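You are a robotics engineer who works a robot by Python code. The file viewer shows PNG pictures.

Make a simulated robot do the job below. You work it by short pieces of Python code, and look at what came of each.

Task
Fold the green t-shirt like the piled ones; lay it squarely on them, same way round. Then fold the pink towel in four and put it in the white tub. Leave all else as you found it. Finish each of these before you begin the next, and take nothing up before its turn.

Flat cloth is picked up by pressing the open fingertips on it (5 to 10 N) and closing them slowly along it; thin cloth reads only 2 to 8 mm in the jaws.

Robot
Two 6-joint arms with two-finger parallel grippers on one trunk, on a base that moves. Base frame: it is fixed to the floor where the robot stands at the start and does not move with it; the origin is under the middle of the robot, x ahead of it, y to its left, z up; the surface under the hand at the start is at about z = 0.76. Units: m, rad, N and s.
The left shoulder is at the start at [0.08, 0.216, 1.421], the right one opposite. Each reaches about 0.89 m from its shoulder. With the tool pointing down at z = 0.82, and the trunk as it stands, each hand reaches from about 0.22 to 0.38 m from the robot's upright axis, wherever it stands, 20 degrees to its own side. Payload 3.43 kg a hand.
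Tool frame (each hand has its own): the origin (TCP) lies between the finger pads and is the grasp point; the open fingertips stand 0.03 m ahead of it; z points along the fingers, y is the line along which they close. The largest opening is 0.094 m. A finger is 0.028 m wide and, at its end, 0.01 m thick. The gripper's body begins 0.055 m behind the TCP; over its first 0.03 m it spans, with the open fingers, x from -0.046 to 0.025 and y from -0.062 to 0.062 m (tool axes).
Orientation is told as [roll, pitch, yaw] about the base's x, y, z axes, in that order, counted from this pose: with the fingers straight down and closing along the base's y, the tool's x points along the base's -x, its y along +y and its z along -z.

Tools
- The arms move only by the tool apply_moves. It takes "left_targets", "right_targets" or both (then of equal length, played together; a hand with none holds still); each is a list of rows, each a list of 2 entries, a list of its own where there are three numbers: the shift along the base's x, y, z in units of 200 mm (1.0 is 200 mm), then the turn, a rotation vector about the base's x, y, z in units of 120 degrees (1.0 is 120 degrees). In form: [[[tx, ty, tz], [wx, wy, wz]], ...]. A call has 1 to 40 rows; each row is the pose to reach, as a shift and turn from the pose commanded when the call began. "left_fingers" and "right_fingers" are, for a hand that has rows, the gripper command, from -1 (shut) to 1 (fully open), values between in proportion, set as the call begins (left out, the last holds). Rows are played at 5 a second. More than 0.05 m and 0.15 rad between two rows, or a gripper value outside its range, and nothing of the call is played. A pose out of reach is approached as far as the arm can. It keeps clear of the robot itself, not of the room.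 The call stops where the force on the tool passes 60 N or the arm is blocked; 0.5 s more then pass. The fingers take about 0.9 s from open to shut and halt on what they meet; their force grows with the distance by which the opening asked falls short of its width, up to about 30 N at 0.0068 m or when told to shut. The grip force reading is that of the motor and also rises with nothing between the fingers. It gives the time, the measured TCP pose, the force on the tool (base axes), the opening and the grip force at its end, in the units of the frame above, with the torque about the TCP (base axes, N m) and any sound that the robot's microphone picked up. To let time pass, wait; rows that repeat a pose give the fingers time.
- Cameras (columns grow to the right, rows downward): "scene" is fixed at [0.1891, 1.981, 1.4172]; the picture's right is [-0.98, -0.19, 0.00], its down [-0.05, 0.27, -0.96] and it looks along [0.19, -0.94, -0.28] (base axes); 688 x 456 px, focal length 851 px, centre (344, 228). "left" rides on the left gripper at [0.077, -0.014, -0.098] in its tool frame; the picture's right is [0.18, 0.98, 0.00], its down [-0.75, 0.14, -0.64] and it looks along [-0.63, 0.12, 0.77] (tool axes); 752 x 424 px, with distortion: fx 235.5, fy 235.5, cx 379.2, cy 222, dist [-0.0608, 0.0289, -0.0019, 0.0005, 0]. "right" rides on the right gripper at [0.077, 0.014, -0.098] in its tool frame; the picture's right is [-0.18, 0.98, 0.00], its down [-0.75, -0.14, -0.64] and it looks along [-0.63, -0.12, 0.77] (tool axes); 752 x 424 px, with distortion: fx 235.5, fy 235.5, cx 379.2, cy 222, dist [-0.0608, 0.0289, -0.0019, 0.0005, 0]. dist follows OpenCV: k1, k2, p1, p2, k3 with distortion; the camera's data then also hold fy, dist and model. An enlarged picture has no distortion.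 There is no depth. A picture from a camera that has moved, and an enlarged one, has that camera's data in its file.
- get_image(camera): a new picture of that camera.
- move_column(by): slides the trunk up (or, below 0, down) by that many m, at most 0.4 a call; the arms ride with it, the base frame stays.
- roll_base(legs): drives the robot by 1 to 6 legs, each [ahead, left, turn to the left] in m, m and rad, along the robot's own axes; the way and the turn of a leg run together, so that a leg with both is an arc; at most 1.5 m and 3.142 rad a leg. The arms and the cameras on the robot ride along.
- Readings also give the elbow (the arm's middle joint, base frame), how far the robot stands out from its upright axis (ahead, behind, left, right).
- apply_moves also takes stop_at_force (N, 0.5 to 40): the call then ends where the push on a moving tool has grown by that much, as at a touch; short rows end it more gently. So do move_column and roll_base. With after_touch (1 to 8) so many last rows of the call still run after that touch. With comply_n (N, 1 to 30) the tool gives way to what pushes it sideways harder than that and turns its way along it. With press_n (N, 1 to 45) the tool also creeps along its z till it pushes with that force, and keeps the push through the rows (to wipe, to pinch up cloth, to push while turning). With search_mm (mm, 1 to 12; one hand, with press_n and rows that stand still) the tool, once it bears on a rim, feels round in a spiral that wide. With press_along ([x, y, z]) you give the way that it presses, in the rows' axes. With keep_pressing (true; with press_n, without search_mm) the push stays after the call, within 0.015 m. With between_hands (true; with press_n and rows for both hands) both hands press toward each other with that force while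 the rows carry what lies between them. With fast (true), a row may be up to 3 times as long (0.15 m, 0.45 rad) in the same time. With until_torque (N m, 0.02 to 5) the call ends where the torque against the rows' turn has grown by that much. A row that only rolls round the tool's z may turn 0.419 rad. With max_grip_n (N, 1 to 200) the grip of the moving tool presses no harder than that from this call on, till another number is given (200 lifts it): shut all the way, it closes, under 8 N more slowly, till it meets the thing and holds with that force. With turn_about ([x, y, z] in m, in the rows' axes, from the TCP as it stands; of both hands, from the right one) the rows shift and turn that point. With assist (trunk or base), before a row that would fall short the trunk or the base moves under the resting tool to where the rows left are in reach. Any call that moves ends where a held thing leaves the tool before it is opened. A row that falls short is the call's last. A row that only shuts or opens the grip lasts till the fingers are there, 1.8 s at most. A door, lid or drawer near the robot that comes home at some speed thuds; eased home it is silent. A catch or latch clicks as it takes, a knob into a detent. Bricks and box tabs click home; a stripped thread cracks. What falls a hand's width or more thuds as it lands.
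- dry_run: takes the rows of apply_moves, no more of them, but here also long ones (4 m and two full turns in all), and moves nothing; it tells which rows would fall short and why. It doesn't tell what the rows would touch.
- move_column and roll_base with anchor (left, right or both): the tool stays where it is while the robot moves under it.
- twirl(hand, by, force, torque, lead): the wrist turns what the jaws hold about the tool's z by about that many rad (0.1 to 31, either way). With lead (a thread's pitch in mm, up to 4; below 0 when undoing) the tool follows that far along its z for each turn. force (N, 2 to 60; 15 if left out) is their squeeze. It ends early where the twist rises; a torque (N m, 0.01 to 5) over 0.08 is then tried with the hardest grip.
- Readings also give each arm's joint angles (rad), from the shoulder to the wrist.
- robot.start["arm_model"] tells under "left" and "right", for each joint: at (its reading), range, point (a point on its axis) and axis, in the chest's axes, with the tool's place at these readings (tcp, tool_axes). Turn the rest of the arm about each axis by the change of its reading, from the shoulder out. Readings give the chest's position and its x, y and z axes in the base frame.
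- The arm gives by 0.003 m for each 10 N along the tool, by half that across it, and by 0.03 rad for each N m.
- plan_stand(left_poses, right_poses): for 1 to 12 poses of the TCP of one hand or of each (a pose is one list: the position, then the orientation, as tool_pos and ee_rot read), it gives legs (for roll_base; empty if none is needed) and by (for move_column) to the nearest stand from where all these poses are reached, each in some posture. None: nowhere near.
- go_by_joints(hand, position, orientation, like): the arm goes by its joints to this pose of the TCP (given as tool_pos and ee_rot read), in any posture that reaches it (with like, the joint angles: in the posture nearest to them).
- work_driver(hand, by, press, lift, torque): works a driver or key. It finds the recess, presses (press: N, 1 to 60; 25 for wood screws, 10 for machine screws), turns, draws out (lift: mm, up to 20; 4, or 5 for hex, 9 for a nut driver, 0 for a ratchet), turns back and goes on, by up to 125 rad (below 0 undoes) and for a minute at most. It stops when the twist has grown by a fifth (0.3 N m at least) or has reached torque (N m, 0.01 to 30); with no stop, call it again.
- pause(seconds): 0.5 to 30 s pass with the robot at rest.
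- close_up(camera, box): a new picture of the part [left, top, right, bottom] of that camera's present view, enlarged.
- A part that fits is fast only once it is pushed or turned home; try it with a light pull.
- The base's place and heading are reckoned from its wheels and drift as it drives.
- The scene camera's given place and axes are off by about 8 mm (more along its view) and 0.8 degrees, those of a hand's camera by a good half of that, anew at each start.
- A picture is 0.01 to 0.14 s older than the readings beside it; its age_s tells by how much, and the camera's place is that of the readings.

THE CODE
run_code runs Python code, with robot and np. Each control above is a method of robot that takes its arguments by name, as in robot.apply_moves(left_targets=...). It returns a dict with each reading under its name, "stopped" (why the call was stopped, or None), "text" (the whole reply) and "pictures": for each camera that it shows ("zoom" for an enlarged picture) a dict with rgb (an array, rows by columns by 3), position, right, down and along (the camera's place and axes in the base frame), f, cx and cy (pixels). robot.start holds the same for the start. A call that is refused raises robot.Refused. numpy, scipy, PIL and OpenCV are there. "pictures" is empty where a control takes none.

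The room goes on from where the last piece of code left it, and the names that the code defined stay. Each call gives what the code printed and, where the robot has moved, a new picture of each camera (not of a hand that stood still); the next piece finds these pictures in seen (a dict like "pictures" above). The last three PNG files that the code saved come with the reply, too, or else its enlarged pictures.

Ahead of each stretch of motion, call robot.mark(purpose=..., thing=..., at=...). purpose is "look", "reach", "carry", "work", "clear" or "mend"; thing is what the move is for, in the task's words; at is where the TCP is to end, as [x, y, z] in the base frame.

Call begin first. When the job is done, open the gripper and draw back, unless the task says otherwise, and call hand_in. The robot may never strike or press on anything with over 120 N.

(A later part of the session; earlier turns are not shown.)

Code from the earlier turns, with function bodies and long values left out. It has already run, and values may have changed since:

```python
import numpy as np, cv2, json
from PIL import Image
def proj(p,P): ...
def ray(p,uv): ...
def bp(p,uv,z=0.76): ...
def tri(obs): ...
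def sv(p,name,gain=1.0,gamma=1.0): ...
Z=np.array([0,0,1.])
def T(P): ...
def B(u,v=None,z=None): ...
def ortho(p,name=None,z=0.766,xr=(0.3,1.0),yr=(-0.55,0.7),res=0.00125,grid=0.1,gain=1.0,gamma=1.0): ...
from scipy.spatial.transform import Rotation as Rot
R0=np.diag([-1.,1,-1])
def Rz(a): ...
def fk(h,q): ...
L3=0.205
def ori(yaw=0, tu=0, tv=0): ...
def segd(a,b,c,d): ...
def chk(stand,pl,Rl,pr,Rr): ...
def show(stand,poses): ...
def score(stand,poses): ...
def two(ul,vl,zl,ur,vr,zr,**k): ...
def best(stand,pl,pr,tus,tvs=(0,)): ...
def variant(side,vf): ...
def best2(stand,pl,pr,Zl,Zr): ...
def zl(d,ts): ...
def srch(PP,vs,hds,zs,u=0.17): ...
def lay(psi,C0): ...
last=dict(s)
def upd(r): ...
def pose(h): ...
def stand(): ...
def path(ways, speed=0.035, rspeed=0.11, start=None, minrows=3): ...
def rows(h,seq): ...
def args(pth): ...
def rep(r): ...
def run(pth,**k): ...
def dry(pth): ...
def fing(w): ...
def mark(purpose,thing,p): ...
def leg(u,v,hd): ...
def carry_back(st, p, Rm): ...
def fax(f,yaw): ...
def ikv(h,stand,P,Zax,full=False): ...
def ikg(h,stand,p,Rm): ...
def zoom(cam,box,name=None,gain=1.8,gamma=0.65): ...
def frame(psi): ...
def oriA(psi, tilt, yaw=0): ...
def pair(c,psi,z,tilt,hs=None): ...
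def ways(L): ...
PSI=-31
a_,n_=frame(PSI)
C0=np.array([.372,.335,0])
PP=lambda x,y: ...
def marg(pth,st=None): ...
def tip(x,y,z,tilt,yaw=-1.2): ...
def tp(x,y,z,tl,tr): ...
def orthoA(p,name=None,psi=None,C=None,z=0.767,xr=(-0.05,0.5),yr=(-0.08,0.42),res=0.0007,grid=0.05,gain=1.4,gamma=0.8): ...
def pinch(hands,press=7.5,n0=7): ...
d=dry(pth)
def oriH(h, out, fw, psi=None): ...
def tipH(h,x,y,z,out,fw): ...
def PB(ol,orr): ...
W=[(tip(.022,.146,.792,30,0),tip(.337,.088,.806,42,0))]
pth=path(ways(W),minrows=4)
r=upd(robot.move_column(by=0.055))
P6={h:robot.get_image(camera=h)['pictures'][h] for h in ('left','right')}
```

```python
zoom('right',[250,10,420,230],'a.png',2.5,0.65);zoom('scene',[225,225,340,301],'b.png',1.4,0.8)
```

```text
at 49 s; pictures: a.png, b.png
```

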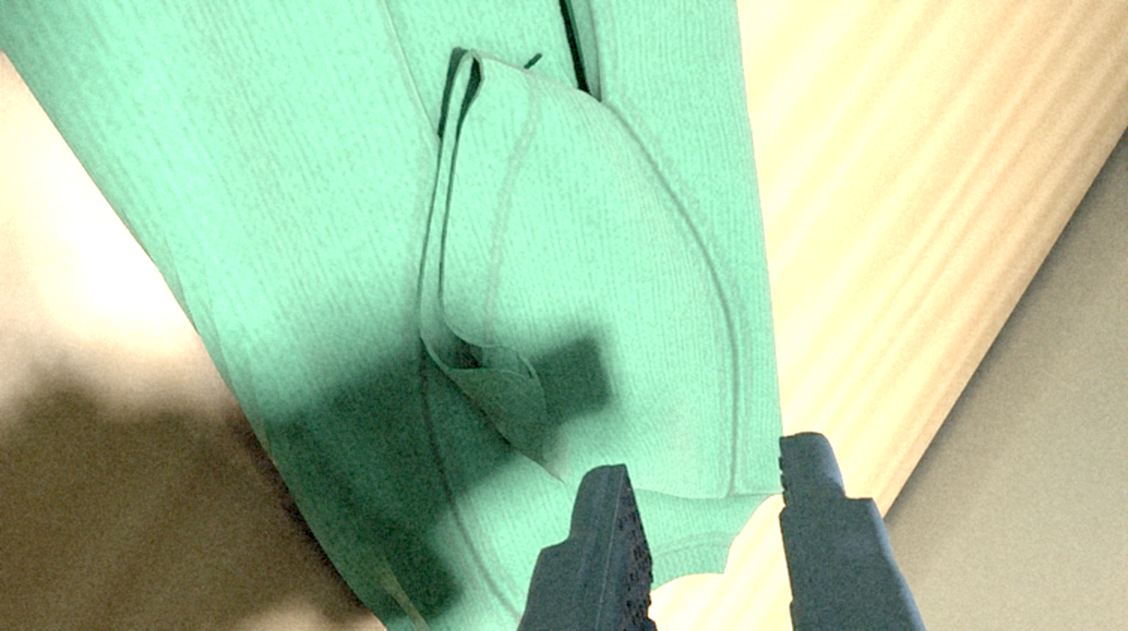

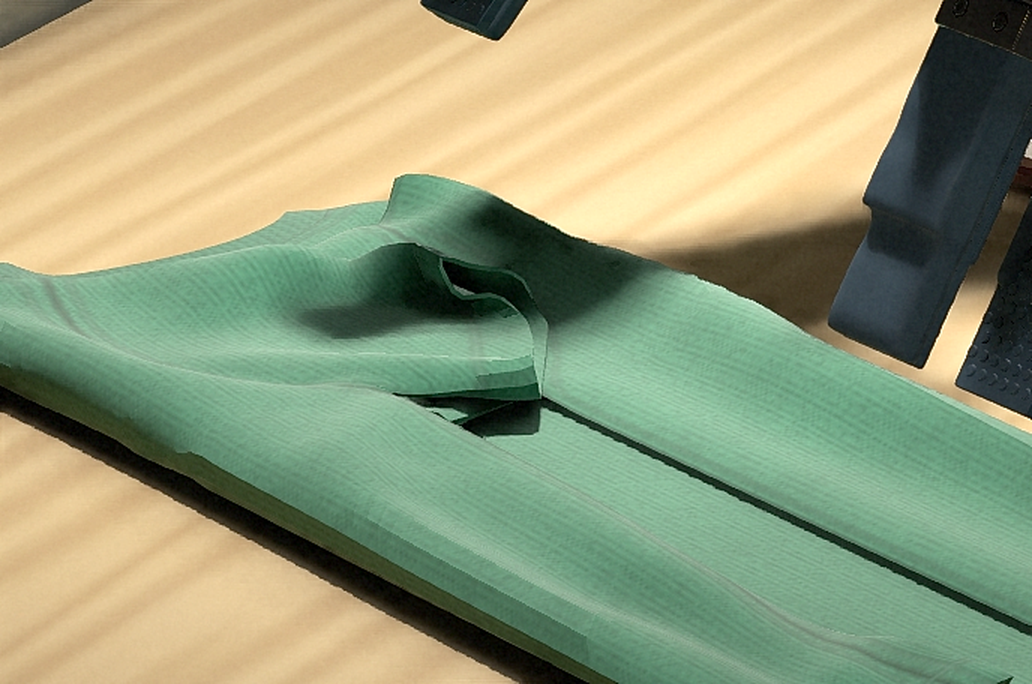

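```python
mark('reach','green t-shirt',tipH('right',.01,.046,.763,12,0)[0])
r=upd(robot.roll_base(legs=[leg(0.15,0.245,-6)]));rep(r)
P7={h:robot.get_image(camera=h)['pictures'][h] for h in ('left','right')}
orthoA(P7['left'],'a.png',z=.775);ortho(P7['right'],'b.png',z=0.775,gain=1.4,gamma=0.8)
```

```text
stopped None t 51.7
left [0.5353 0.2156 0.8728] z-axis [ 0.49  0.11 -0.87] y-axis [0.85 0.18 0.5 ] F [2.5, -0.5, 0.8] w 0.0316 g 0.0
right [ 0.5408 -0.1055  0.8829] z-axis [ 0.66  0.15 -0.74] y-axis [0.72 0.16 0.67] F [0.4, -0.8, -0.3] w 0.0319 g 0.0
stand [ 0.146  0.243 -6.729  1.344]
at 52 s; pictures: scene, right, left, a.png, b.png
```

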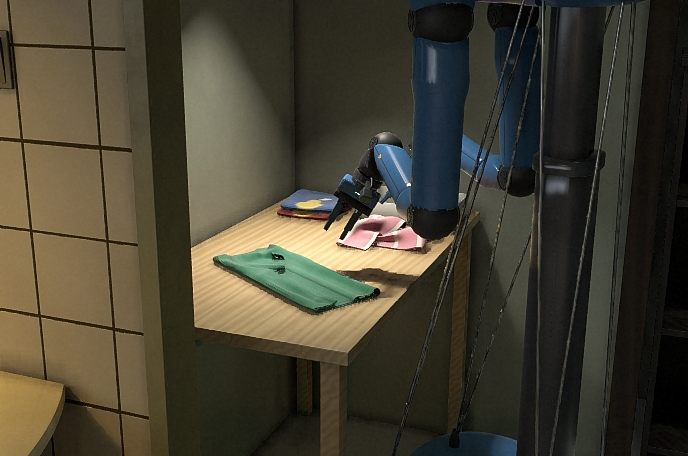

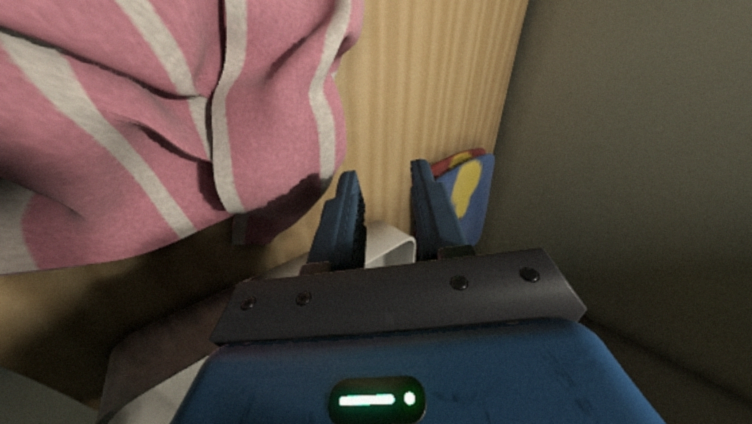

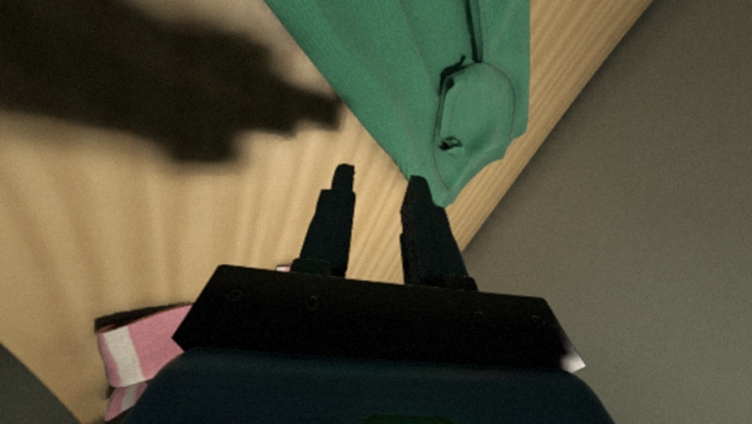

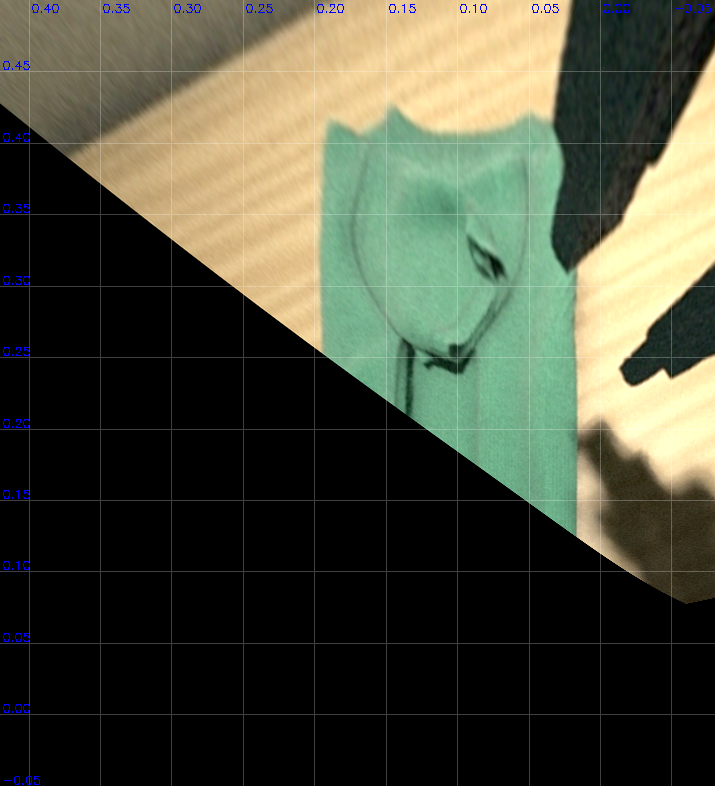

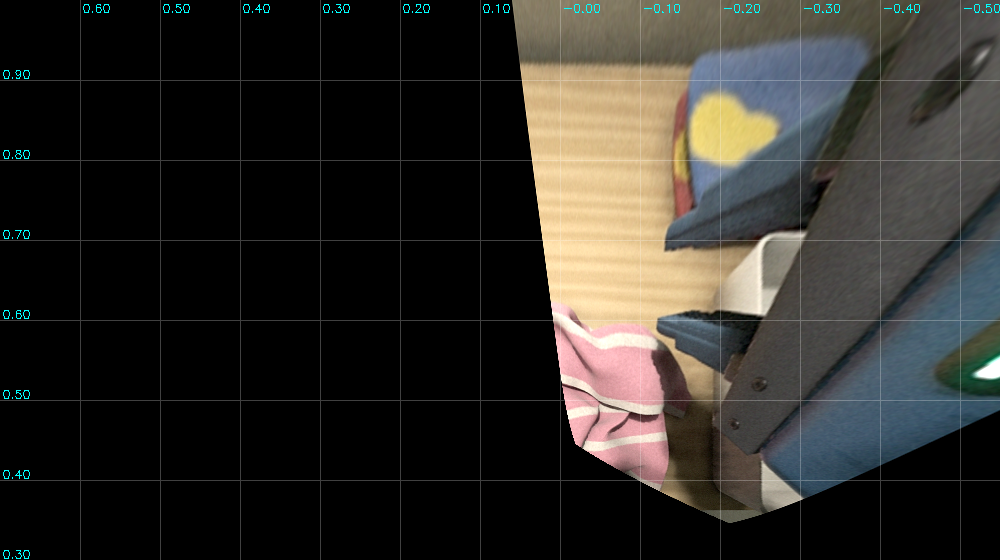

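```python
OL,OR=5,12
def hp(x,z,fl,fr,yl=.172,yr=.044): return tipH('left',x,yl,z,OL,fl),tipH('right',x,yr,z,OR,fr)
pre=hp(.012,.815,0,0)
pth=path(ways([pre]),speed=0.035,rspeed=0.12);print(len(pth['left']));o=marg(pth);d=dry(pth)
st0={'left':pre[0],'right':pre[1]}
Wf=[hp(.008,.763,0,0),hp(.07,.855,14,8),hp(.20,.935,25,22),hp(.32,.885,12,8),hp(.39,.80,0,0)]
pf=path(ways(Wf),speed=0.045,rspeed=0.14,start=st0);marg(pf)
both={h:pth[h][1::2]+pf[h] for h in pth};print(len(both['left']));d=dry(both)
```

```text
23
min L reach 0.259 wp 0.07 | R reach 0.220 wp 0.33 | clear 0.137 at [ 0 22 22 22 22] of 23
right hand would fall short: row 21, 22, 23 (row 21: the arm would meet the robot's body; short by 0.018 m and 0.087 rad; no clear posture reaches the last pose from here; it does with the base 0.0 m ahead and 0.1 to the left and the trunk moved by 0.15; with assist the robot looks for a place from which the rows are in reach)
min L reach 0.031 wp 0.11 | R reach 0.080 wp 0.12 | clear 0.137 at [15  6 15  7 15] of 16
27
right hand would fall short: row 11, 12, 13, 14, 15, 16, 17, 18, 19, 20, 21, 22, 23 (row 11: the arm would meet the robot's body; short by 0.034 m and 0.157 rad; another posture of the arm reaches the last pose; with assist the robot looks for a place from which the rows are in reach)
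at 52 s; pictures: scene
```

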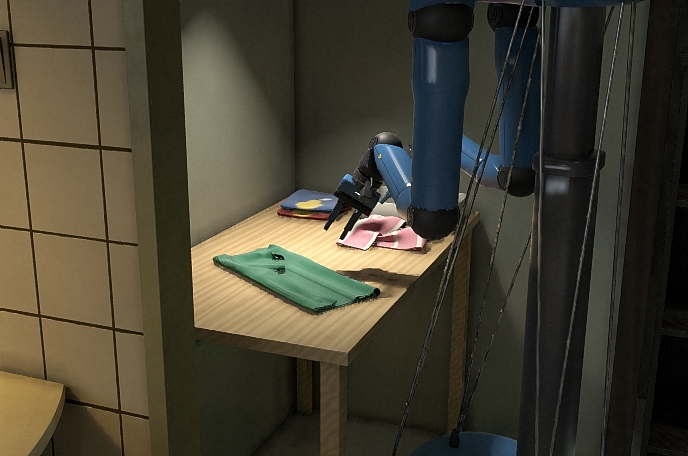

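```python
def inrob(st,p): return Rz(-st[2])@(np.asarray(p)-np.array([st[0],st[1],0]))
def limb(h,st,p,Rm):
    a=ikg(h,st,p,Rm);e=inrob(st,a['e']);w=inrob(st,a['w']);c=inrob(st,p+Rm@np.array([.077,0,-.098]))
    return e,w,c
sA=(0.175,0.173,np.radians(39.85),1.289)
print('left ok ',*limb('left',sA,*tip(.019,.03,.774,15)));print('left bad',*limb('left',sA,*tip(.019,.03,.774,21)))
for i in (18,19,20,22): print('right',i+1,*limb('right',stand(),*pth['right'][i]))
def ok(pth):
    t=robot.dry_run(**args(pth))['text'];return 'every row' in t,t
for out in (0,6,12):
  for x in (.012,.04,.07,.10):
    g=tipH('right',x,.044,.77,out,0)
    o,t=ok(path({'right':[g]},speed=.045,rspeed=.14));print(out,x,o,*limb('right',stand(),*g),'' if o else t[28:90])
    if o:break
```

```text
left ok  [0.0682 0.2339 0.9253] [ 0.2322 -0.0299  1.001 ] [0.2345 0.0524 0.8981]
left bad [0.0669 0.2402 0.9257] [ 0.2101 -0.0376  0.9934] [0.2225 0.0482 0.8941]
right 19 [ 0.0694 -0.2312  0.9804] [0.2403 0.0312 1.0447] [0.2044 0.0062 0.9203]
right 20 [ 0.0787 -0.2171  0.9799] [0.2357 0.0537 1.0449] [0.2034 0.0213 0.9213]
right 21 [ 0.0861 -0.2031  0.9802] [0.2312 0.0743 1.045 ] [0.2025 0.0356 0.9223]
right 23 [ 0.0961 -0.1784  0.9822] [0.2231 0.1083 1.0449] [0.2013 0.0599 0.9242]
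0 0.012 False [ 0.1136 -0.1391  0.9897] [0.2432 0.1528 1.005 ] [0.2115 0.0826 0.898 ]  row 13, 14, 15, 16, 17, 18, 19, 20, 21 (row 13: the arm would
0 0.04 False [ 0.1192 -0.1409  0.9898] [0.2687 0.1413 1.005 ] [0.237  0.0711 0.898 ]  row 13, 14, 15, 16, 17, 18, 19, 20, 21 (row 13: the arm would
0 0.07 False [ 0.1261 -0.1415  0.9906] [0.296 0.129 1.005] [0.2644 0.0588 0.898 ]  row 13, 14, 15, 16, 17, 18, 19, 20, 21 (row 13: the arm would
0 0.1 False [ 0.1344 -0.1409  0.9919] [0.3234 0.1166 1.005 ] [0.2917 0.0464 0.898 ]  row 14, 15, 16, 17, 18, 19, 20, 21 (row 14: the arm would mee
6 0.012 False [ 0.1037 -0.1613  0.9848] [0.2331 0.1304 1.0037] [0.2062 0.0708 0.8893]  row 13, 14, 15, 16, 17, 18, 19, 20, 21 (row 13: the arm would
6 0.04 False [ 0.108  -0.1625  0.9849] [0.2586 0.1189 1.0037] [0.2317 0.0593 0.8893]  row 13, 14, 15, 16, 17, 18, 19, 20, 21 (row 13: the arm would
6 0.07 False [ 0.1138 -0.1622  0.9855] [0.2859 0.1066 1.0037] [0.259  0.0469 0.8893]  row 14, 15, 16, 17, 18, 19, 20, 21 (row 14: the arm would mee
6 0.1 False [ 0.1211 -0.1606  0.9865] [0.3133 0.0942 1.0037] [0.2864 0.0346 0.8893]  row 14, 15, 16, 17, 18, 19, 20, 21 (row 14: the arm would mee
12 0.012 False [ 0.0938 -0.1836  0.9816] [0.2231 0.1083 0.9999] [0.2013 0.0599 0.8792]  row 13, 14, 15, 16, 17, 18, 19, 20 (row 13: the arm would mee
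12 0.04 False [ 0.0967 -0.184   0.9817] [0.2486 0.0967 0.9999] [0.2268 0.0484 0.8792]  row 13, 14, 15, 16, 17, 18, 19, 20 (row 13: the arm would mee
12 0.07 False [ 0.1011 -0.1827  0.982 ] [0.2759 0.0844 0.9999] [0.2541 0.036  0.8792]  row 13, 14, 15, 16, 17, 18, 19, 20 (row 13: the arm would mee
12 0.1 False [ 0.1073 -0.1799  0.9827] [0.3033 0.0721 0.9999] [0.2815 0.0237 0.8792]  row 14, 15, 16, 17, 18, 19, 20 (row 14: the arm would meet th
at 52 s; pictures: scene
```

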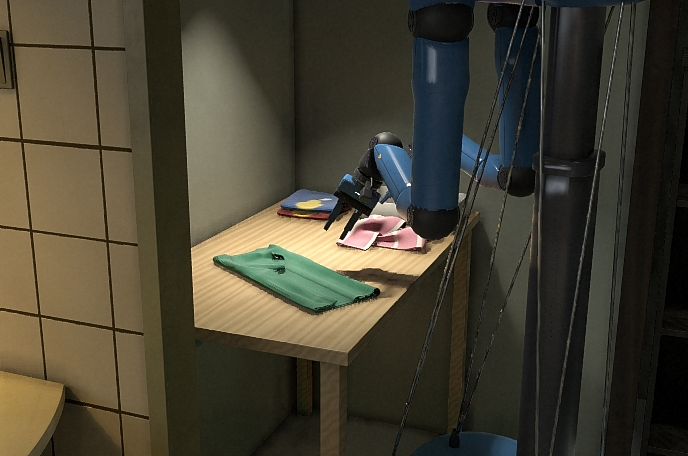

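```python
_ikv=ikv
def ikv(h,stand,P,Zax,full=False):
    u,v,hd,zc=stand;sg=1 if h=='left' else -1
    sh=np.array([u,v,zc])+Rz(hd)@np.array([0.0796,0.2156*sg,0]);d=P-L3*Zax-sh
    inw=-sg*((np.arctan2(d[:,1],d[:,0])-hd+np.pi)%(2*np.pi)-np.pi);m=np.radians(60.5)-inw
    if full:
        o=_ikv(h,stand,P,Zax,True);o['yaw']=min(o['yaw'],m[0]);return o
    sc,pts=_ikv(h,stand,P,Zax);return np.minimum(sc,m/0.05),pts
def marg(pth,st=None):
    st=st or stand();o=[]
    for (pl_,Rl),(pr_,Rr) in zip(pth['left'],pth['right']):
        a,b,cl=chk(st,pl_,Rl,pr_,Rr);o.append([a['reach'],a['wp'],a['yaw'],b['reach'],b['wp'],b['yaw'],cl])
    o=np.array(o);print('min L reach %.3f wp %.2f yaw %.2f | R reach %.3f wp %.2f yaw %.2f | clear %.3f'%tuple(o.min(0)),'at',o.argmin(0),'of',len(o));return o
def PB(ol,orr):
    o=[]
    for nm,x,z,fws in (('G3',.008,.763,[0]),('m0',.03,.80,[0,8]),('m1',.09,.86,[0,8,15,25]),('m',.21,.93,[0,10,20,30]),('m2',.33,.88,[0,15]),('G3e',.39,.795,[0,8])):
        o.append((nm,tipH('left',x,.172,z,ol,0)[0],tipH('right',x,.044,z,orr,0)[0],np.array([oriH('left',ol,f)[:,2] for f in fws]),np.array([oriH('right',orr,f)[:,2] for f in fws])))
    return o
for ol,orr in ((5,5),(8,8),(0,12),(5,12),(10,3)):
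    Q=PB(ol,orr);res=[]
    for u in (0.09,0.11,0.13,0.146):
      for v in np.arange(0.243,0.38,0.025):
        if np.hypot(u-.365,v-.575)<0.35: continue
        for hd in range(-15,16,4):
          for zc in (1.31,1.344,1.375):
            st=(u,v,np.radians(hd),zc);m=9
            for n,pl_,pr_,Zl,Zr in Q:
                m=min(m,best2(st,pl_,pr_,Zl,Zr)[0])
                if m<0:break
            res.append((m,u,v,hd,zc))
    res.sort(reverse=True);print(ol,orr,np.round(res[:4],3).tolist())
    _,u,v,hd,zc=res[0];print('   ',[(n,np.round(best2((u,v,np.radians(hd),zc),pl_,pr_,Zl,Zr),2).tolist()) for n,pl_,pr_,Zl,Zr in Q])
```

```text
5 5 [[0.862, 0.09, 0.343, -15.0, 1.31], [0.86, 0.11, 0.318, -11.0, 1.31], [0.838, 0.09, 0.318, -15.0, 1.31], [0.81, 0.09, 0.293, -11.0, 1.31]]
    [('G3', [1.11, 0.0, 0.0]), ('m0', [1.11, 1.0, 0.0]), ('m1', [1.11, 2.0, 2.0]), ('m', [1.11, 3.0, 3.0]), ('m2', [1.11, 0.0, 0.0]), ('G3e', [0.86, 1.0, 1.0])]
8 8 [[1.09, 0.11, 0.318, -11.0, 1.31], [1.019, 0.09, 0.318, -15.0, 1.31], [0.881, 0.11, 0.293, -7.0, 1.31], [0.847, 0.13, 0.293, -3.0, 1.31]]
    [('G3', [1.09, 0.0, 0.0]), ('m0', [1.21, 1.0, 0.0]), ('m1', [1.21, 3.0, 2.0]), ('m', [1.21, 3.0, 3.0]), ('m2', [1.21, 1.0, 0.0]), ('G3e', [1.17, 1.0, 0.0])]
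0 12 [[1.141, 0.11, 0.318, -11.0, 1.31], [1.141, 0.09, 0.318, -15.0, 1.31], [1.113, 0.11, 0.293, -7.0, 1.31], [1.077, 0.09, 0.293, -11.0, 1.31]]
    [('G3', [1.14, 0.0, 0.0]), ('m0', [1.14, 1.0, 0.0]), ('m1', [1.14, 2.0, 1.0]), ('m', [1.14, 3.0, 2.0]), ('m2', [1.14, 1.0, 0.0]), ('G3e', [1.14, 1.0, 0.0])]
5 12 [[1.228, 0.11, 0.318, -11.0, 1.31], [1.172, 0.09, 0.318, -15.0, 1.31], [1.014, 0.11, 0.293, -7.0, 1.31], [0.918, 0.13, 0.293, -3.0, 1.31]]
    [('G3', [1.23, 0.0, 0.0]), ('m0', [1.23, 1.0, 0.0]), ('m1', [1.23, 3.0, 1.0]), ('m', [1.23, 3.0, 2.0]), ('m2', [1.23, 1.0, 0.0]), ('G3e', [1.23, 1.0, 0.0])]
10 3 [[0.724, 0.09, 0.318, -15.0, 1.31], [0.668, 0.09, 0.343, -15.0, 1.31], [0.647, 0.09, 0.293, -11.0, 1.31], [0.602, 0.11, 0.318, -11.0, 1.31]]
    [('G3', [0.72, 0.0, 0.0]), ('m0', [1.16, 1.0, 0.0]), ('m1', [0.93, 3.0, 2.0]), ('m', [1.16, 3.0, 3.0]), ('m2', [1.16, 1.0, 0.0]), ('G3e', [0.95, 1.0, 1.0])]
at 52 s; pictures: none, as the robot has not moved
```

```python
import os,glob
print(last['stands out']);fs=sorted(os.listdir('.'));print(fs)
```

```text
[0.48, 0.36, 0.37, 0.41]
['.link', '.mark', '.new', '.shown', 'a.png', 'b.png', 'c.png', 'now.json', 'o_l.png', 'o_r.png', 'o_s.png', 'pics', 'printed.txt']
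at 52 s; pictures: none, as the robot has not moved
```

```python
fs=sorted(os.listdir('pics'));print([f for f in fs if 'left' in f])
f=[f for f in fs if 'left' in f][-1];im=Image.open('pics/'+f);print(im.info)
```

```text
['000_left.json', '000_left.png', '001_left.json', '001_left.png', '011_left.json', '011_left.png', '016_left.json', '016_left.png', '019_left.json', '019_left.png', '025_left.json', '025_left.png', '027_left.json', '027_left.png', '029_left.json', '029_left.png', '033_left.json', '033_left.png', '036_left.json', '036_left.png', '042_left.json', '042_left.png', '048_left.json', '048_left.png', '051_left.json', '051_left.png', '054_left.json', '054_left.png', '060_left.json', '060_left.png', '062_left.json', '062_left.png', '065_left.json', '065_left.png', '069_left.json', '069_left.png', '072_left.json', '072_left.png', '075_left.json', '075_left.png', '080_left.json', '080_left.png', '084_left.json', '084_left.png', '087_left.json', '087_left.png', '090_left.json', '090_left.png', '093_left.json', '093_left.png', '096_left.json', '096_left.png', '100_left.json', '100_left.png', '102_left.json', '102_left.png', '105_left.json', '105_left.png', '118_left.json', '118_left.png']
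{}
at 52 s; pictures: none, as the robot has not moved
```

```python
def load(n):
    j=json.load(open('pics/%s.json'%n));p={k:(np.array(v) if isinstance(v,list) else v) for k,v in j.items()};p['rgb']=np.array(Image.open('pics/%s.png'%n).convert('RGB'));return p
ims=[]
for n in ('060_left','033_left'):
    p=load(n);im=ortho(p,z=0.22,xr=(-0.25,0.7),yr=(-0.3,0.75),res=0.0017,gain=3,gamma=0.6)
    c=(int((0.75-0.173)/0.0017),int((0.7-0.175)/0.0017))
    for rr in (0.3,0.35): cv2.circle(im,c,int(rr/0.0017),(255,0,0),1)
    cv2.line(im,c,(int(c[0]-100*np.sin(np.radians(39.85))),int(c[1]-100*np.cos(np.radians(39.85)))),(255,0,0),1)
    ims.append(im)
Image.fromarray(np.hstack(ims)).save('a.png')
```

```text
at 52 s; pictures: a.png
```

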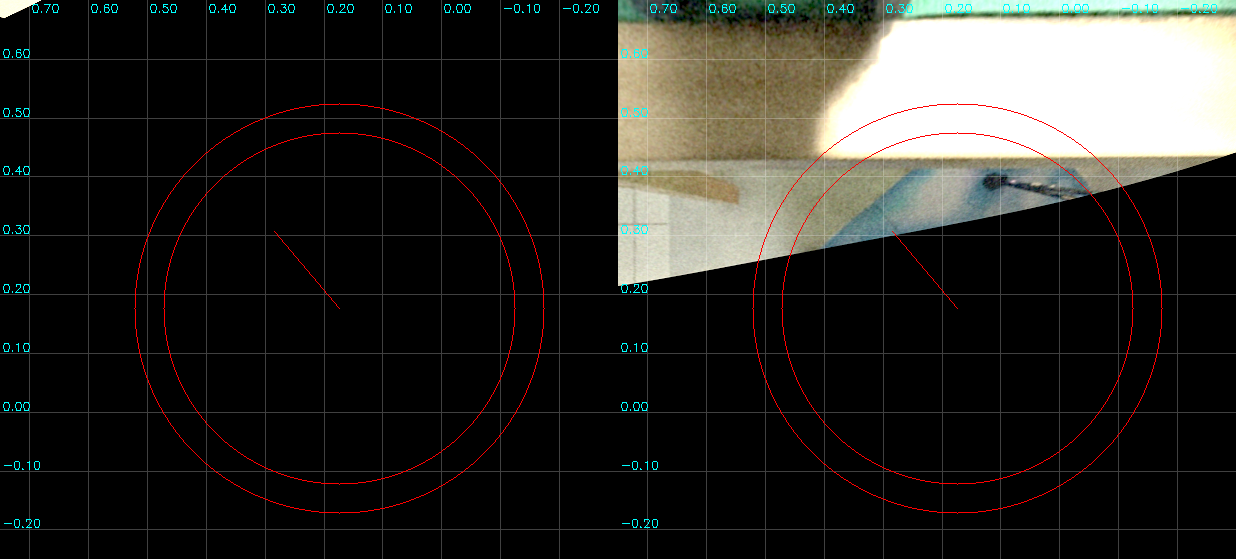

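```python
Q=PB(5,12)
for st in ((.11,.31,-10,1.344),(.12,.305,-9,1.344),(.125,.30,-8,1.344),(.11,.31,-10,1.315),(.12,.305,-9,1.325)):
    S_=(st[0],st[1],np.radians(st[2]),st[3]);print(st,round(np.hypot(st[0]-.365,st[1]-.575),3),[(n,np.round(best2(S_,pl_,pr_,Zl,Zr),2).tolist()) for n,pl_,pr_,Zl,Zr in Q])
```

```text
(0.11, 0.31, -10, 1.344) 0.368 [('G3', [1.17, 0.0, 0.0]), ('m0', [1.23, 0.0, 0.0]), ('m1', [1.23, 2.0, 0.0]), ('m', [1.23, 2.0, 2.0]), ('m2', [1.23, 0.0, 0.0]), ('G3e', [0.63, 1.0, 0.0])]
(0.12, 0.305, -9, 1.344) 0.365 [('G3', [0.72, 0.0, 0.0]), ('m0', [1.23, 0.0, 0.0]), ('m1', [1.23, 2.0, 0.0]), ('m', [1.23, 2.0, 2.0]), ('m2', [1.23, 0.0, 0.0]), ('G3e', [0.88, 1.0, 0.0])]
(0.125, 0.3, -8, 1.344) 0.365 [('G3', [0.48, 0.0, 0.0]), ('m0', [1.23, 0.0, 0.0]), ('m1', [1.23, 2.0, 0.0]), ('m', [1.23, 2.0, 2.0]), ('m2', [1.23, 0.0, 0.0]), ('G3e', [0.96, 1.0, 0.0])]
(0.11, 0.31, -10, 1.315) 0.368 [('G3', [1.17, 0.0, 0.0]), ('m0', [1.23, 1.0, 0.0]), ('m1', [1.23, 2.0, 1.0]), ('m', [1.23, 3.0, 2.0]), ('m2', [1.23, 0.0, 0.0]), ('G3e', [1.16, 1.0, 0.0])]
(0.12, 0.305, -9, 1.325) 0.365 [('G3', [0.72, 0.0, 0.0]), ('m0', [1.23, 1.0, 0.0]), ('m1', [1.23, 2.0, 0.0]), ('m', [1.23, 3.0, 2.0]), ('m2', [1.23, 0.0, 0.0]), ('G3e', [1.23, 1.0, 0.0])]
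at 52 s; pictures: none, as the robot has not moved
```

```python
mark('reach','green t-shirt',tipH('right',.01,.046,.763,12,0)[0])
r=upd(robot.roll_base(legs=[leg(0.116,0.308,-8.5)]));rep(r)
pre=hp(.012,.80,0,0)
pth=path(ways([pre]),speed=0.035,rspeed=0.12);print(len(pth['left']));o=marg(pth);d=dry(pth)
st0={'left':pre[0],'right':pre[1]}
Wf=[hp(.008,.763,0,0),hp(.08,.85,14,4),hp(.20,.925,20,16),hp(.32,.88,12,8),hp(.39,.80,10,4)]
pf=path(ways(Wf),speed=0.045,rspeed=0.14,start=st0);marg(pf)
both={h:pth[h][1::2]+pf[h] for h in pth};print(len(both['left']));d=dry(both)
```

```text
stopped None t 53.4
left [0.504  0.2699 0.8728] z-axis [ 0.49  0.09 -0.87] y-axis [0.85 0.15 0.5 ] F [1.9, -0.3, 1.2] w 0.0316 g 0.1
right [ 0.4998 -0.0513  0.8832] z-axis [ 0.66  0.13 -0.74] y-axis [0.73 0.14 0.67] F [0.8, -2.3, -0.3] w 0.0319 g 0.1
stand [ 0.114  0.31  -8.219  1.344]
23
min L reach 0.256 wp 0.13 yaw 0.25 | R reach 0.233 wp 0.37 yaw 0.08 | clear 0.137 at [ 0 22  0 22 22 22 22] of 23
every row is in reach
min L reach 0.025 wp 0.12 yaw 0.86 | R reach 0.067 wp 0.13 yaw 0.07 | clear 0.137 at [14  6 14 14  6  0  1] of 15
26
every row is in reach
at 53 s; pictures: scene, right, left
```

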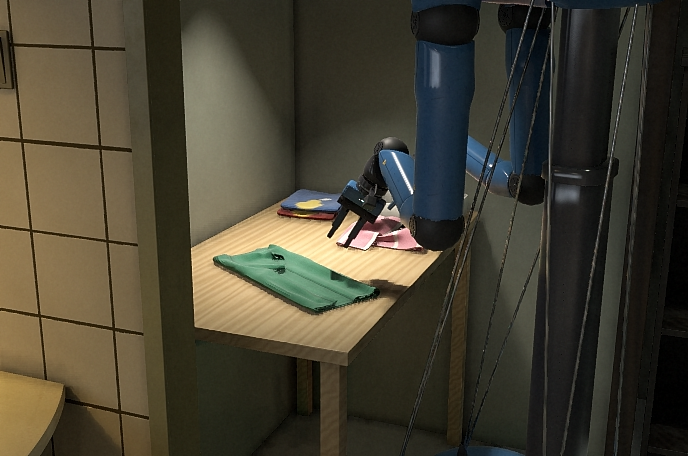

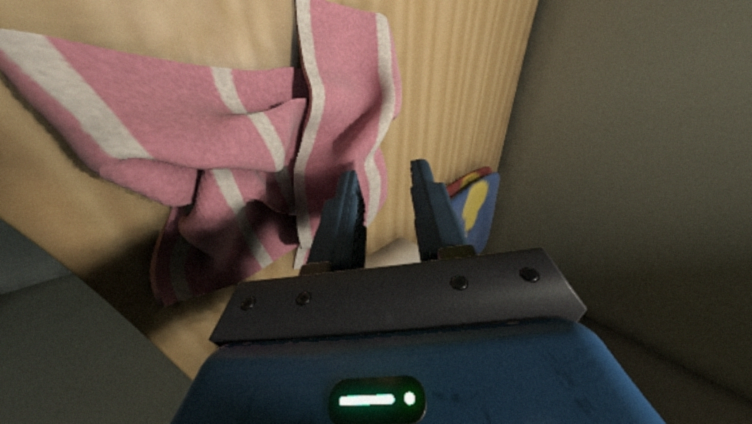

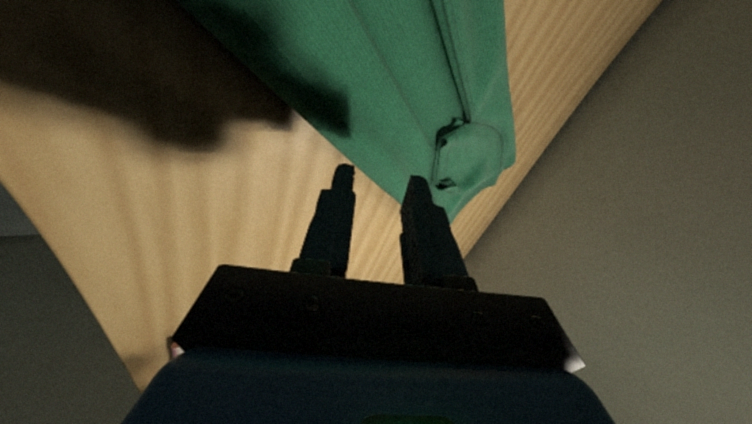

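```python
TW1=seen['right']
pre=hp(.012,.805,0,0)
pth=path(ways([pre]),speed=0.035,rspeed=0.12)
mark('reach','green t-shirt',hp(.008,.763,0,0)[1][0])
r=run(pth,left_fingers=fing(0.05),right_fingers=fing(0.05))
P8={h:robot.get_image(camera=h)['pictures'][h] for h in ('left','right')}
kw=dict(z=.772,xr=(-.08,.47),yr=(-.05,.27),res=0.0006)
Image.fromarray(np.hstack([orthoA(P8['left'],**kw),orthoA(P8['right'],**kw)])).save('a.png')
```

```text
stopped None t 58.5
left [0.4728 0.4782 0.8349] z-axis [-0.05 -0.08 -1.  ] y-axis [ 0.86 -0.52  0.  ] F [1.0, -1.2, 1.0] w 0.0496 g 0.1
right [0.4015 0.3612 0.8344] z-axis [ 0.11  0.18 -0.98] y-axis [-0.86  0.52  0.  ] F [-0.5, 0.2, 0.2] w 0.0501 g 0.0
stand [ 0.114  0.31  -8.219  1.344]
["left joints allow a turn about the tool's z of: [0.873, -4.887]", "right joints allow a turn about the tool's z of: [3.142, -2.793]"]
at 58 s; pictures: scene, right, left, a.png
```

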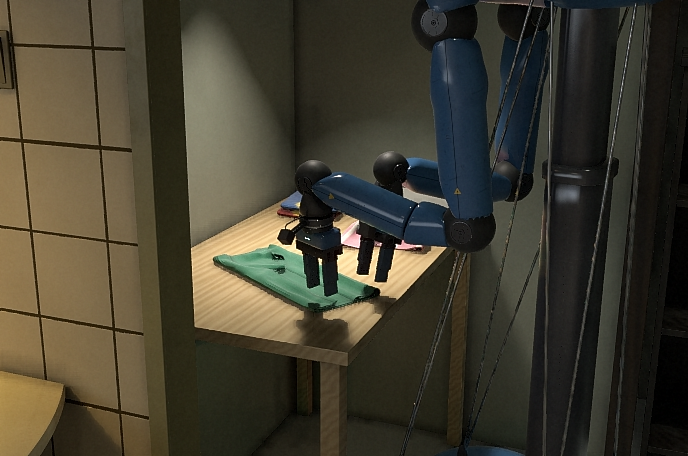

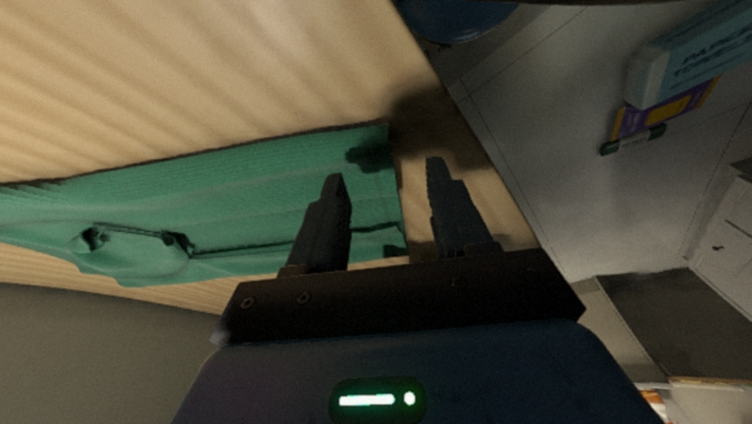

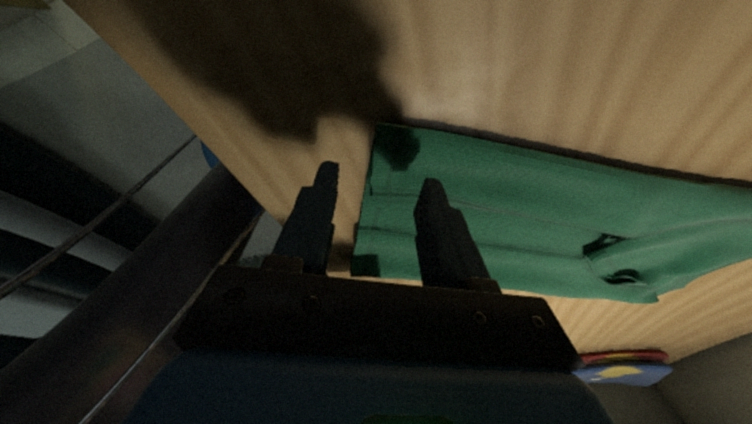

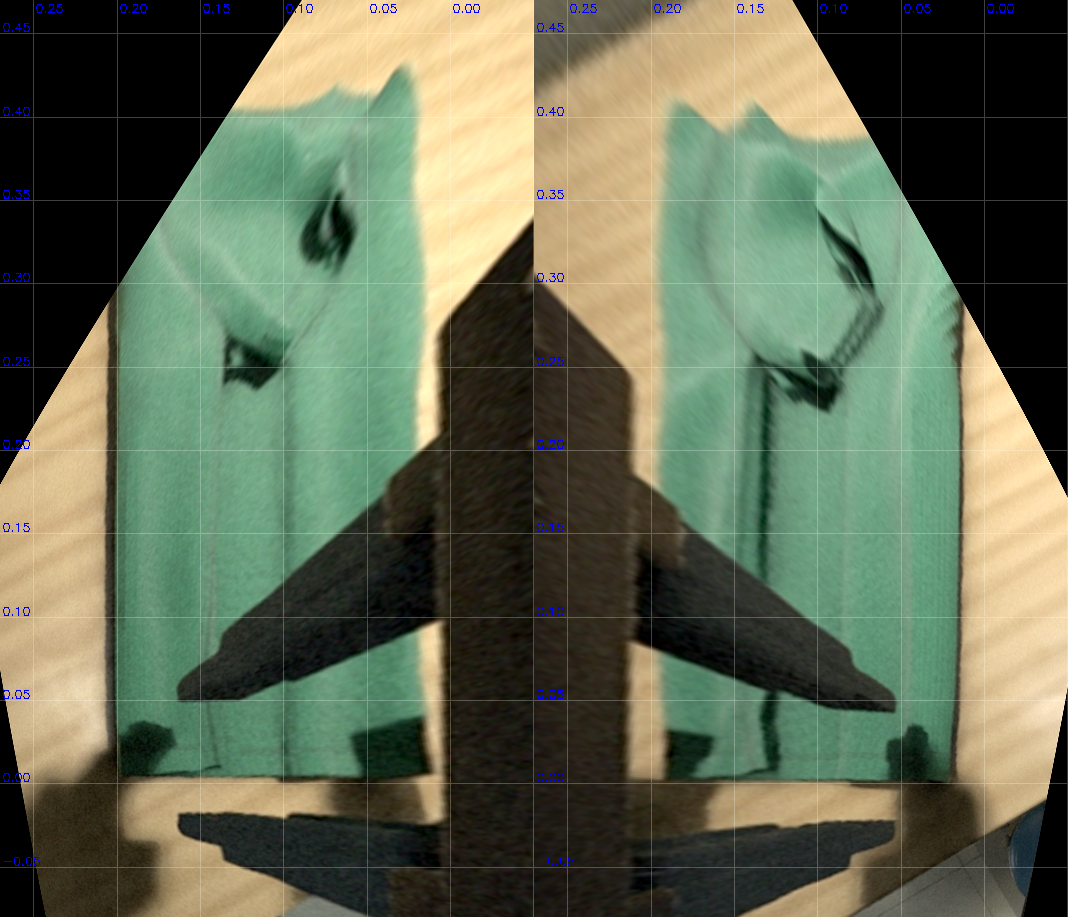

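```python
for OL,OR in ((4,6),(6,7),(6,9),(5,12)):
    g=hp(.008,.770,0,0,.174,.045)
    pth=path(ways([g]),speed=0.015);st0={'left':g[0],'right':g[1]}
    Wf=[hp(.08,.85,14,4,.174,.045),hp(.20,.925,20,16,.174,.045),hp(.32,.88,12,8,.174,.045),hp(.385,.80,10,4,.174,.045)]
    pf=path(ways(Wf),speed=0.045,rspeed=0.14,start=st0)
    o,t=ok({h:pth[h]+pf[h] for h in pth});print(OL,OR,t[:140])
    if o:break
if o:
    mark('reach','green t-shirt',g[1][0])
    r=run(pth,left_fingers=fing(0.045),right_fingers=fing(0.045))
    pinch(['left','right'],press=8.5,n0=8)
    P9={h:robot.get_image(camera=h)['pictures'][h] for h in ('left','right')}
    Image.fromarray(np.hstack([orthoA(P9['left'],**kw),orthoA(P9['right'],**kw)])).save('a.png');zoom('left',[300,120,480,230],'b.png',3,0.6);zoom('right',[300,110,480,230],'c.png',3,0.6)
```

```text
4 6 every row is in reach
stopped None t 59.5
left [0.4693 0.482  0.8001] z-axis [-0.04 -0.06 -1.  ] y-axis [ 0.86 -0.52  0.  ] F [1.7, -1.3, 1.7] w 0.0445 g 0.0
right [0.401  0.3665 0.8001] z-axis [ 0.05  0.08 -1.  ] y-axis [-0.86  0.51  0.  ] F [-0.7, -0.2, 0.3] w 0.0451 g 0.0
stand [ 0.114  0.31  -8.219  1.344]
["left joints allow a turn about the tool's z of: [0.873, -4.887]", "right joints allow a turn about the tool's z of: [3.142, -2.793]"]
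stopped None t 61.4
left [0.4685 0.4817 0.7938] z-axis [-0.03 -0.06 -1.  ] y-axis [ 0.86 -0.52  0.01] F [2.4, 0.5, 9.1] w 0.0445 g 0.1
right [0.4007 0.3668 0.7944] z-axis [ 0.06  0.08 -1.  ] y-axis [-0.86  0.51 -0.01] F [-1.4, -1.2, 8.1] w 0.0448 g 0.0
stand [ 0.114  0.31  -8.219  1.344]
['left_mean force: [2.11, -0.62, 4.34]', 'right_mean force: [-1.23, -1.03, 5.68]', "left joints allow a turn about the tool's z of: [0.873, -4.887]", "right joints allow a turn about the tool's z of: [3.142, -2.793]"]
stopped None t 65.5
left [0.4691 0.4813 0.7941] z-axis [-0.03 -0.06 -1.  ] y-axis [ 0.86 -0.51  0.  ] F [2.7, 0.3, 8.7] w 0.0053 g 6.0
right [0.4014 0.3674 0.7947] z-axis [ 0.06  0.09 -0.99] y-axis [-0.86  0.52 -0.01] F [1.7, -1.2, 7.7] w 0.005 g 7.8
stand [ 0.114  0.31  -8.219  1.344]
['left_mean force: [2.89, 0.47, 8.82]', 'right_mean force: [1.78, -1.34, 8.12]', "left joints allow a turn about the tool's z of: [0.873, -4.887]", "right joints allow a turn about the tool's z of: [3.142, -2.793]"]
at 66 s; pictures: scene, right, left, a.png, b.png, c.png
```

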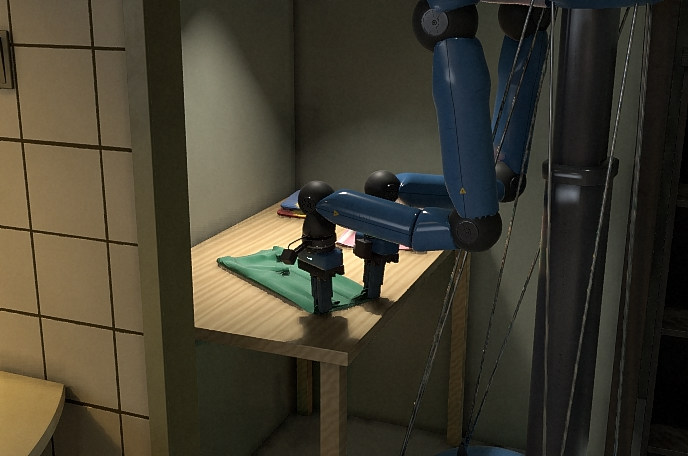

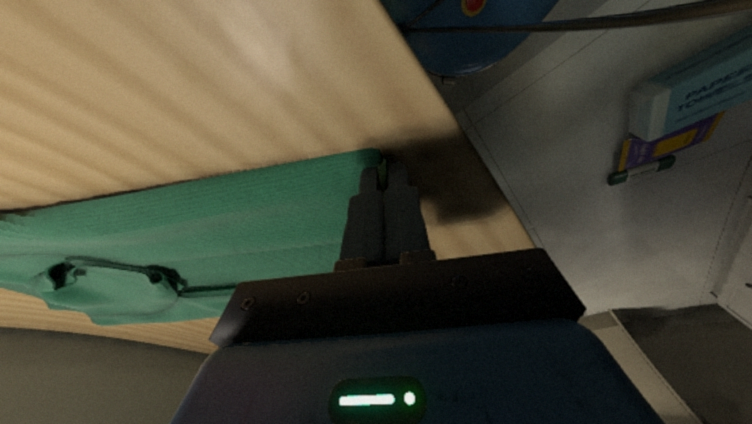

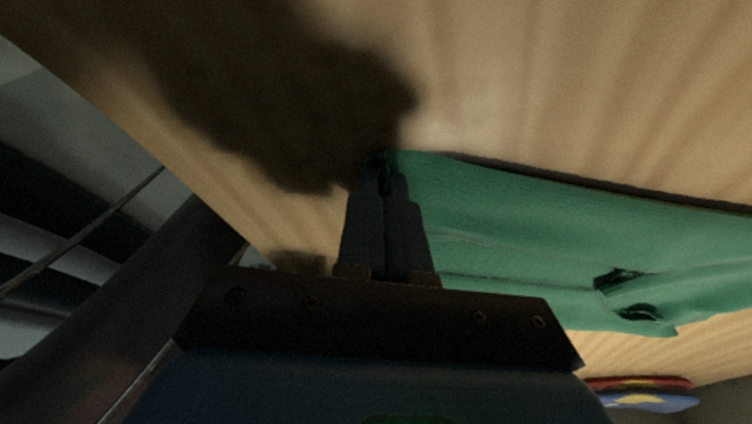

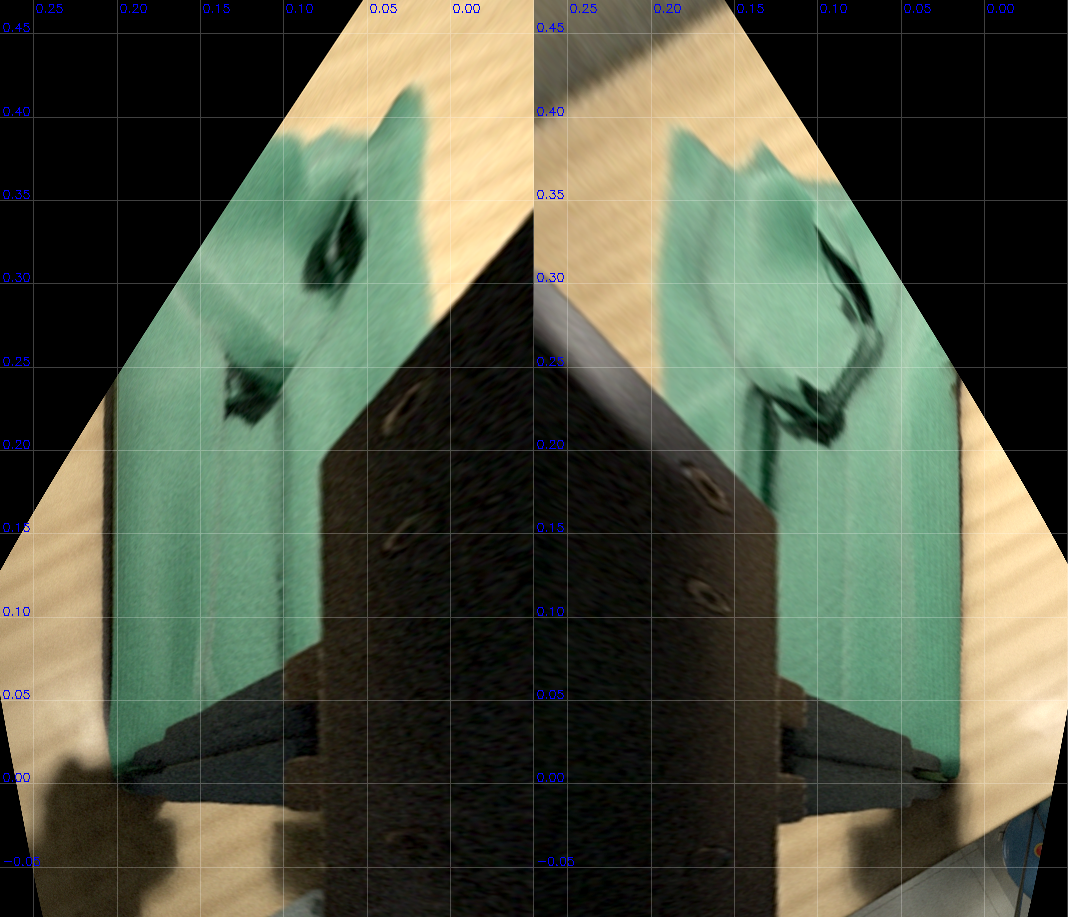

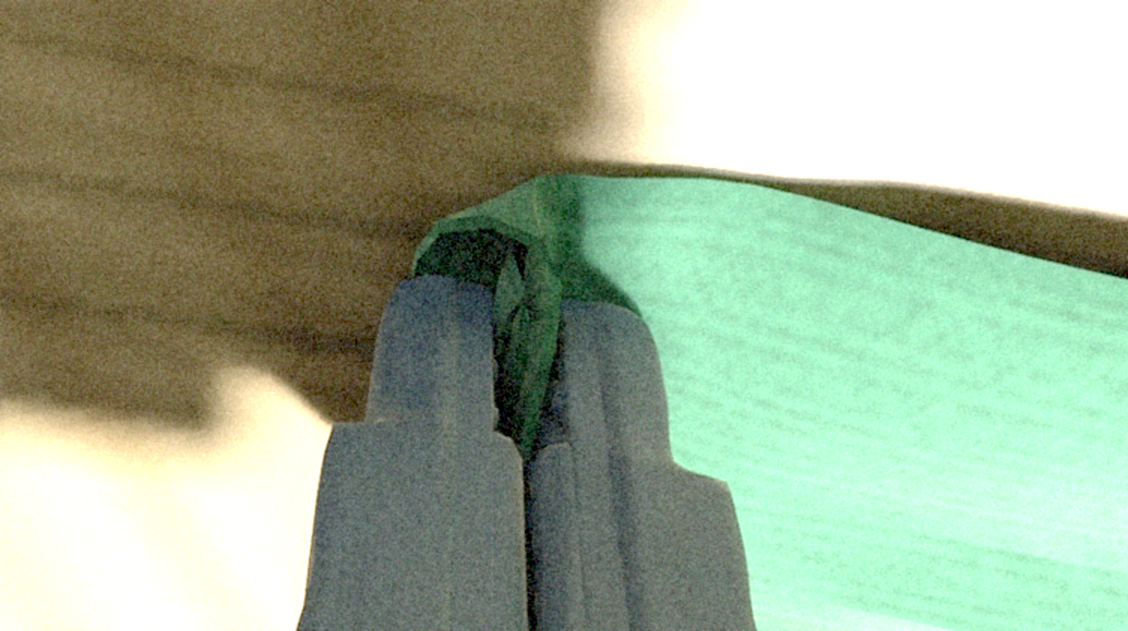

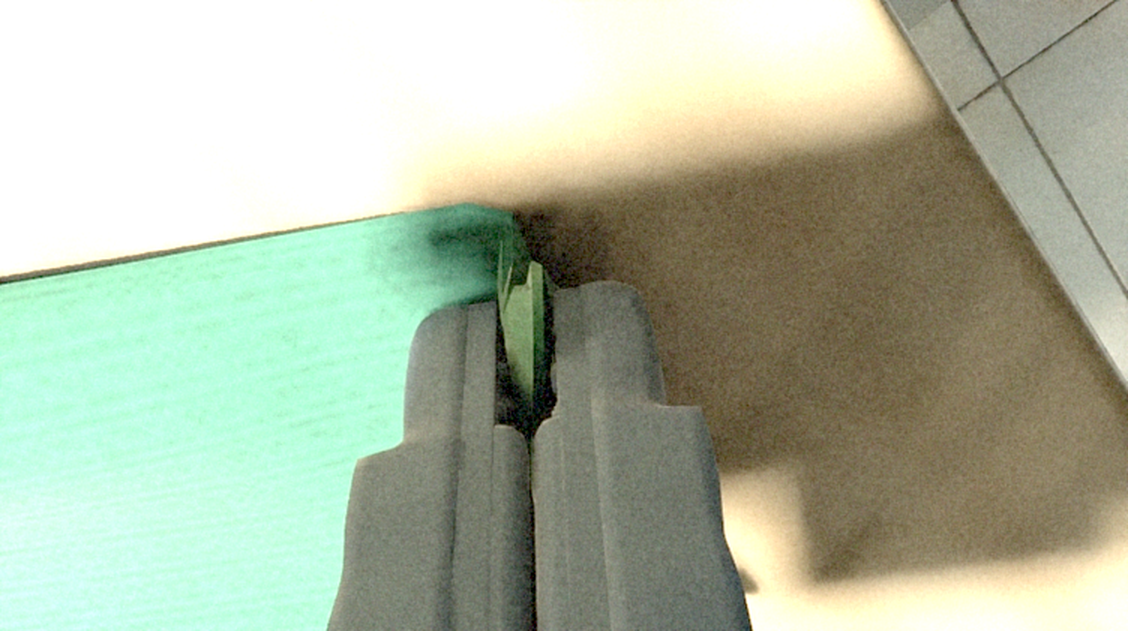

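```python
Y=(.174,.045)
Wf=[hp(.025,.805,5,0,*Y),hp(.085,.868,15,6,*Y),hp(.195,.915,18,14,*Y),hp(.305,.875,6,0,*Y),hp(.368,.803,0,-8,*Y)]
pf=path(ways(Wf),speed=0.026,rspeed=0.1);marg(pf);o,t=ok(pf);print(len(pf['left']),t)
if o:
    mark('work','green t-shirt',Wf[-1][1][0])
    r=run(pf,left_fingers=-1,right_fingers=-1,max_grip_n=14)
    P9={h:robot.get_image(camera=h)['pictures'][h] for h in ('left','right')}
    kw=dict(z=.78,xr=(.1,.5),yr=(-.05,.27),res=0.0006)
    Image.fromarray(np.hstack([orthoA(P9['left'],**kw),orthoA(P9['right'],**kw)])).save('a.png');zs=zoom('scene',[195,205,365,318],'b.png',1.4,0.8)
```

```text
min L reach 0.012 wp 0.11 yaw 0.85 | R reach 0.038 wp 0.05 yaw 0.07 | clear 0.133 at [20  9 20 20  8  0  0] of 21
21 every row is in reach
stopped None t 70.3
left [0.7776 0.2966 0.8303] z-axis [-0.03 -0.06 -1.  ] y-axis [ 0.86 -0.52  0.  ] F [2.2, -0.2, 0.7] w 0.0036 g 12.4
right [0.7126 0.1791 0.8293] z-axis [-0.07  0.16 -0.98] y-axis [-0.85  0.5   0.14] F [0.8, 0.4, -1.1] w 0.0045 g 13.1
stand [ 0.114  0.31  -8.219  1.344]
["left joints allow a turn about the tool's z of: [1.222, -4.712]", "right joints allow a turn about the tool's z of: [3.84, -2.094]"]
at 70 s; pictures: scene, right, left, a.png, b.png
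```

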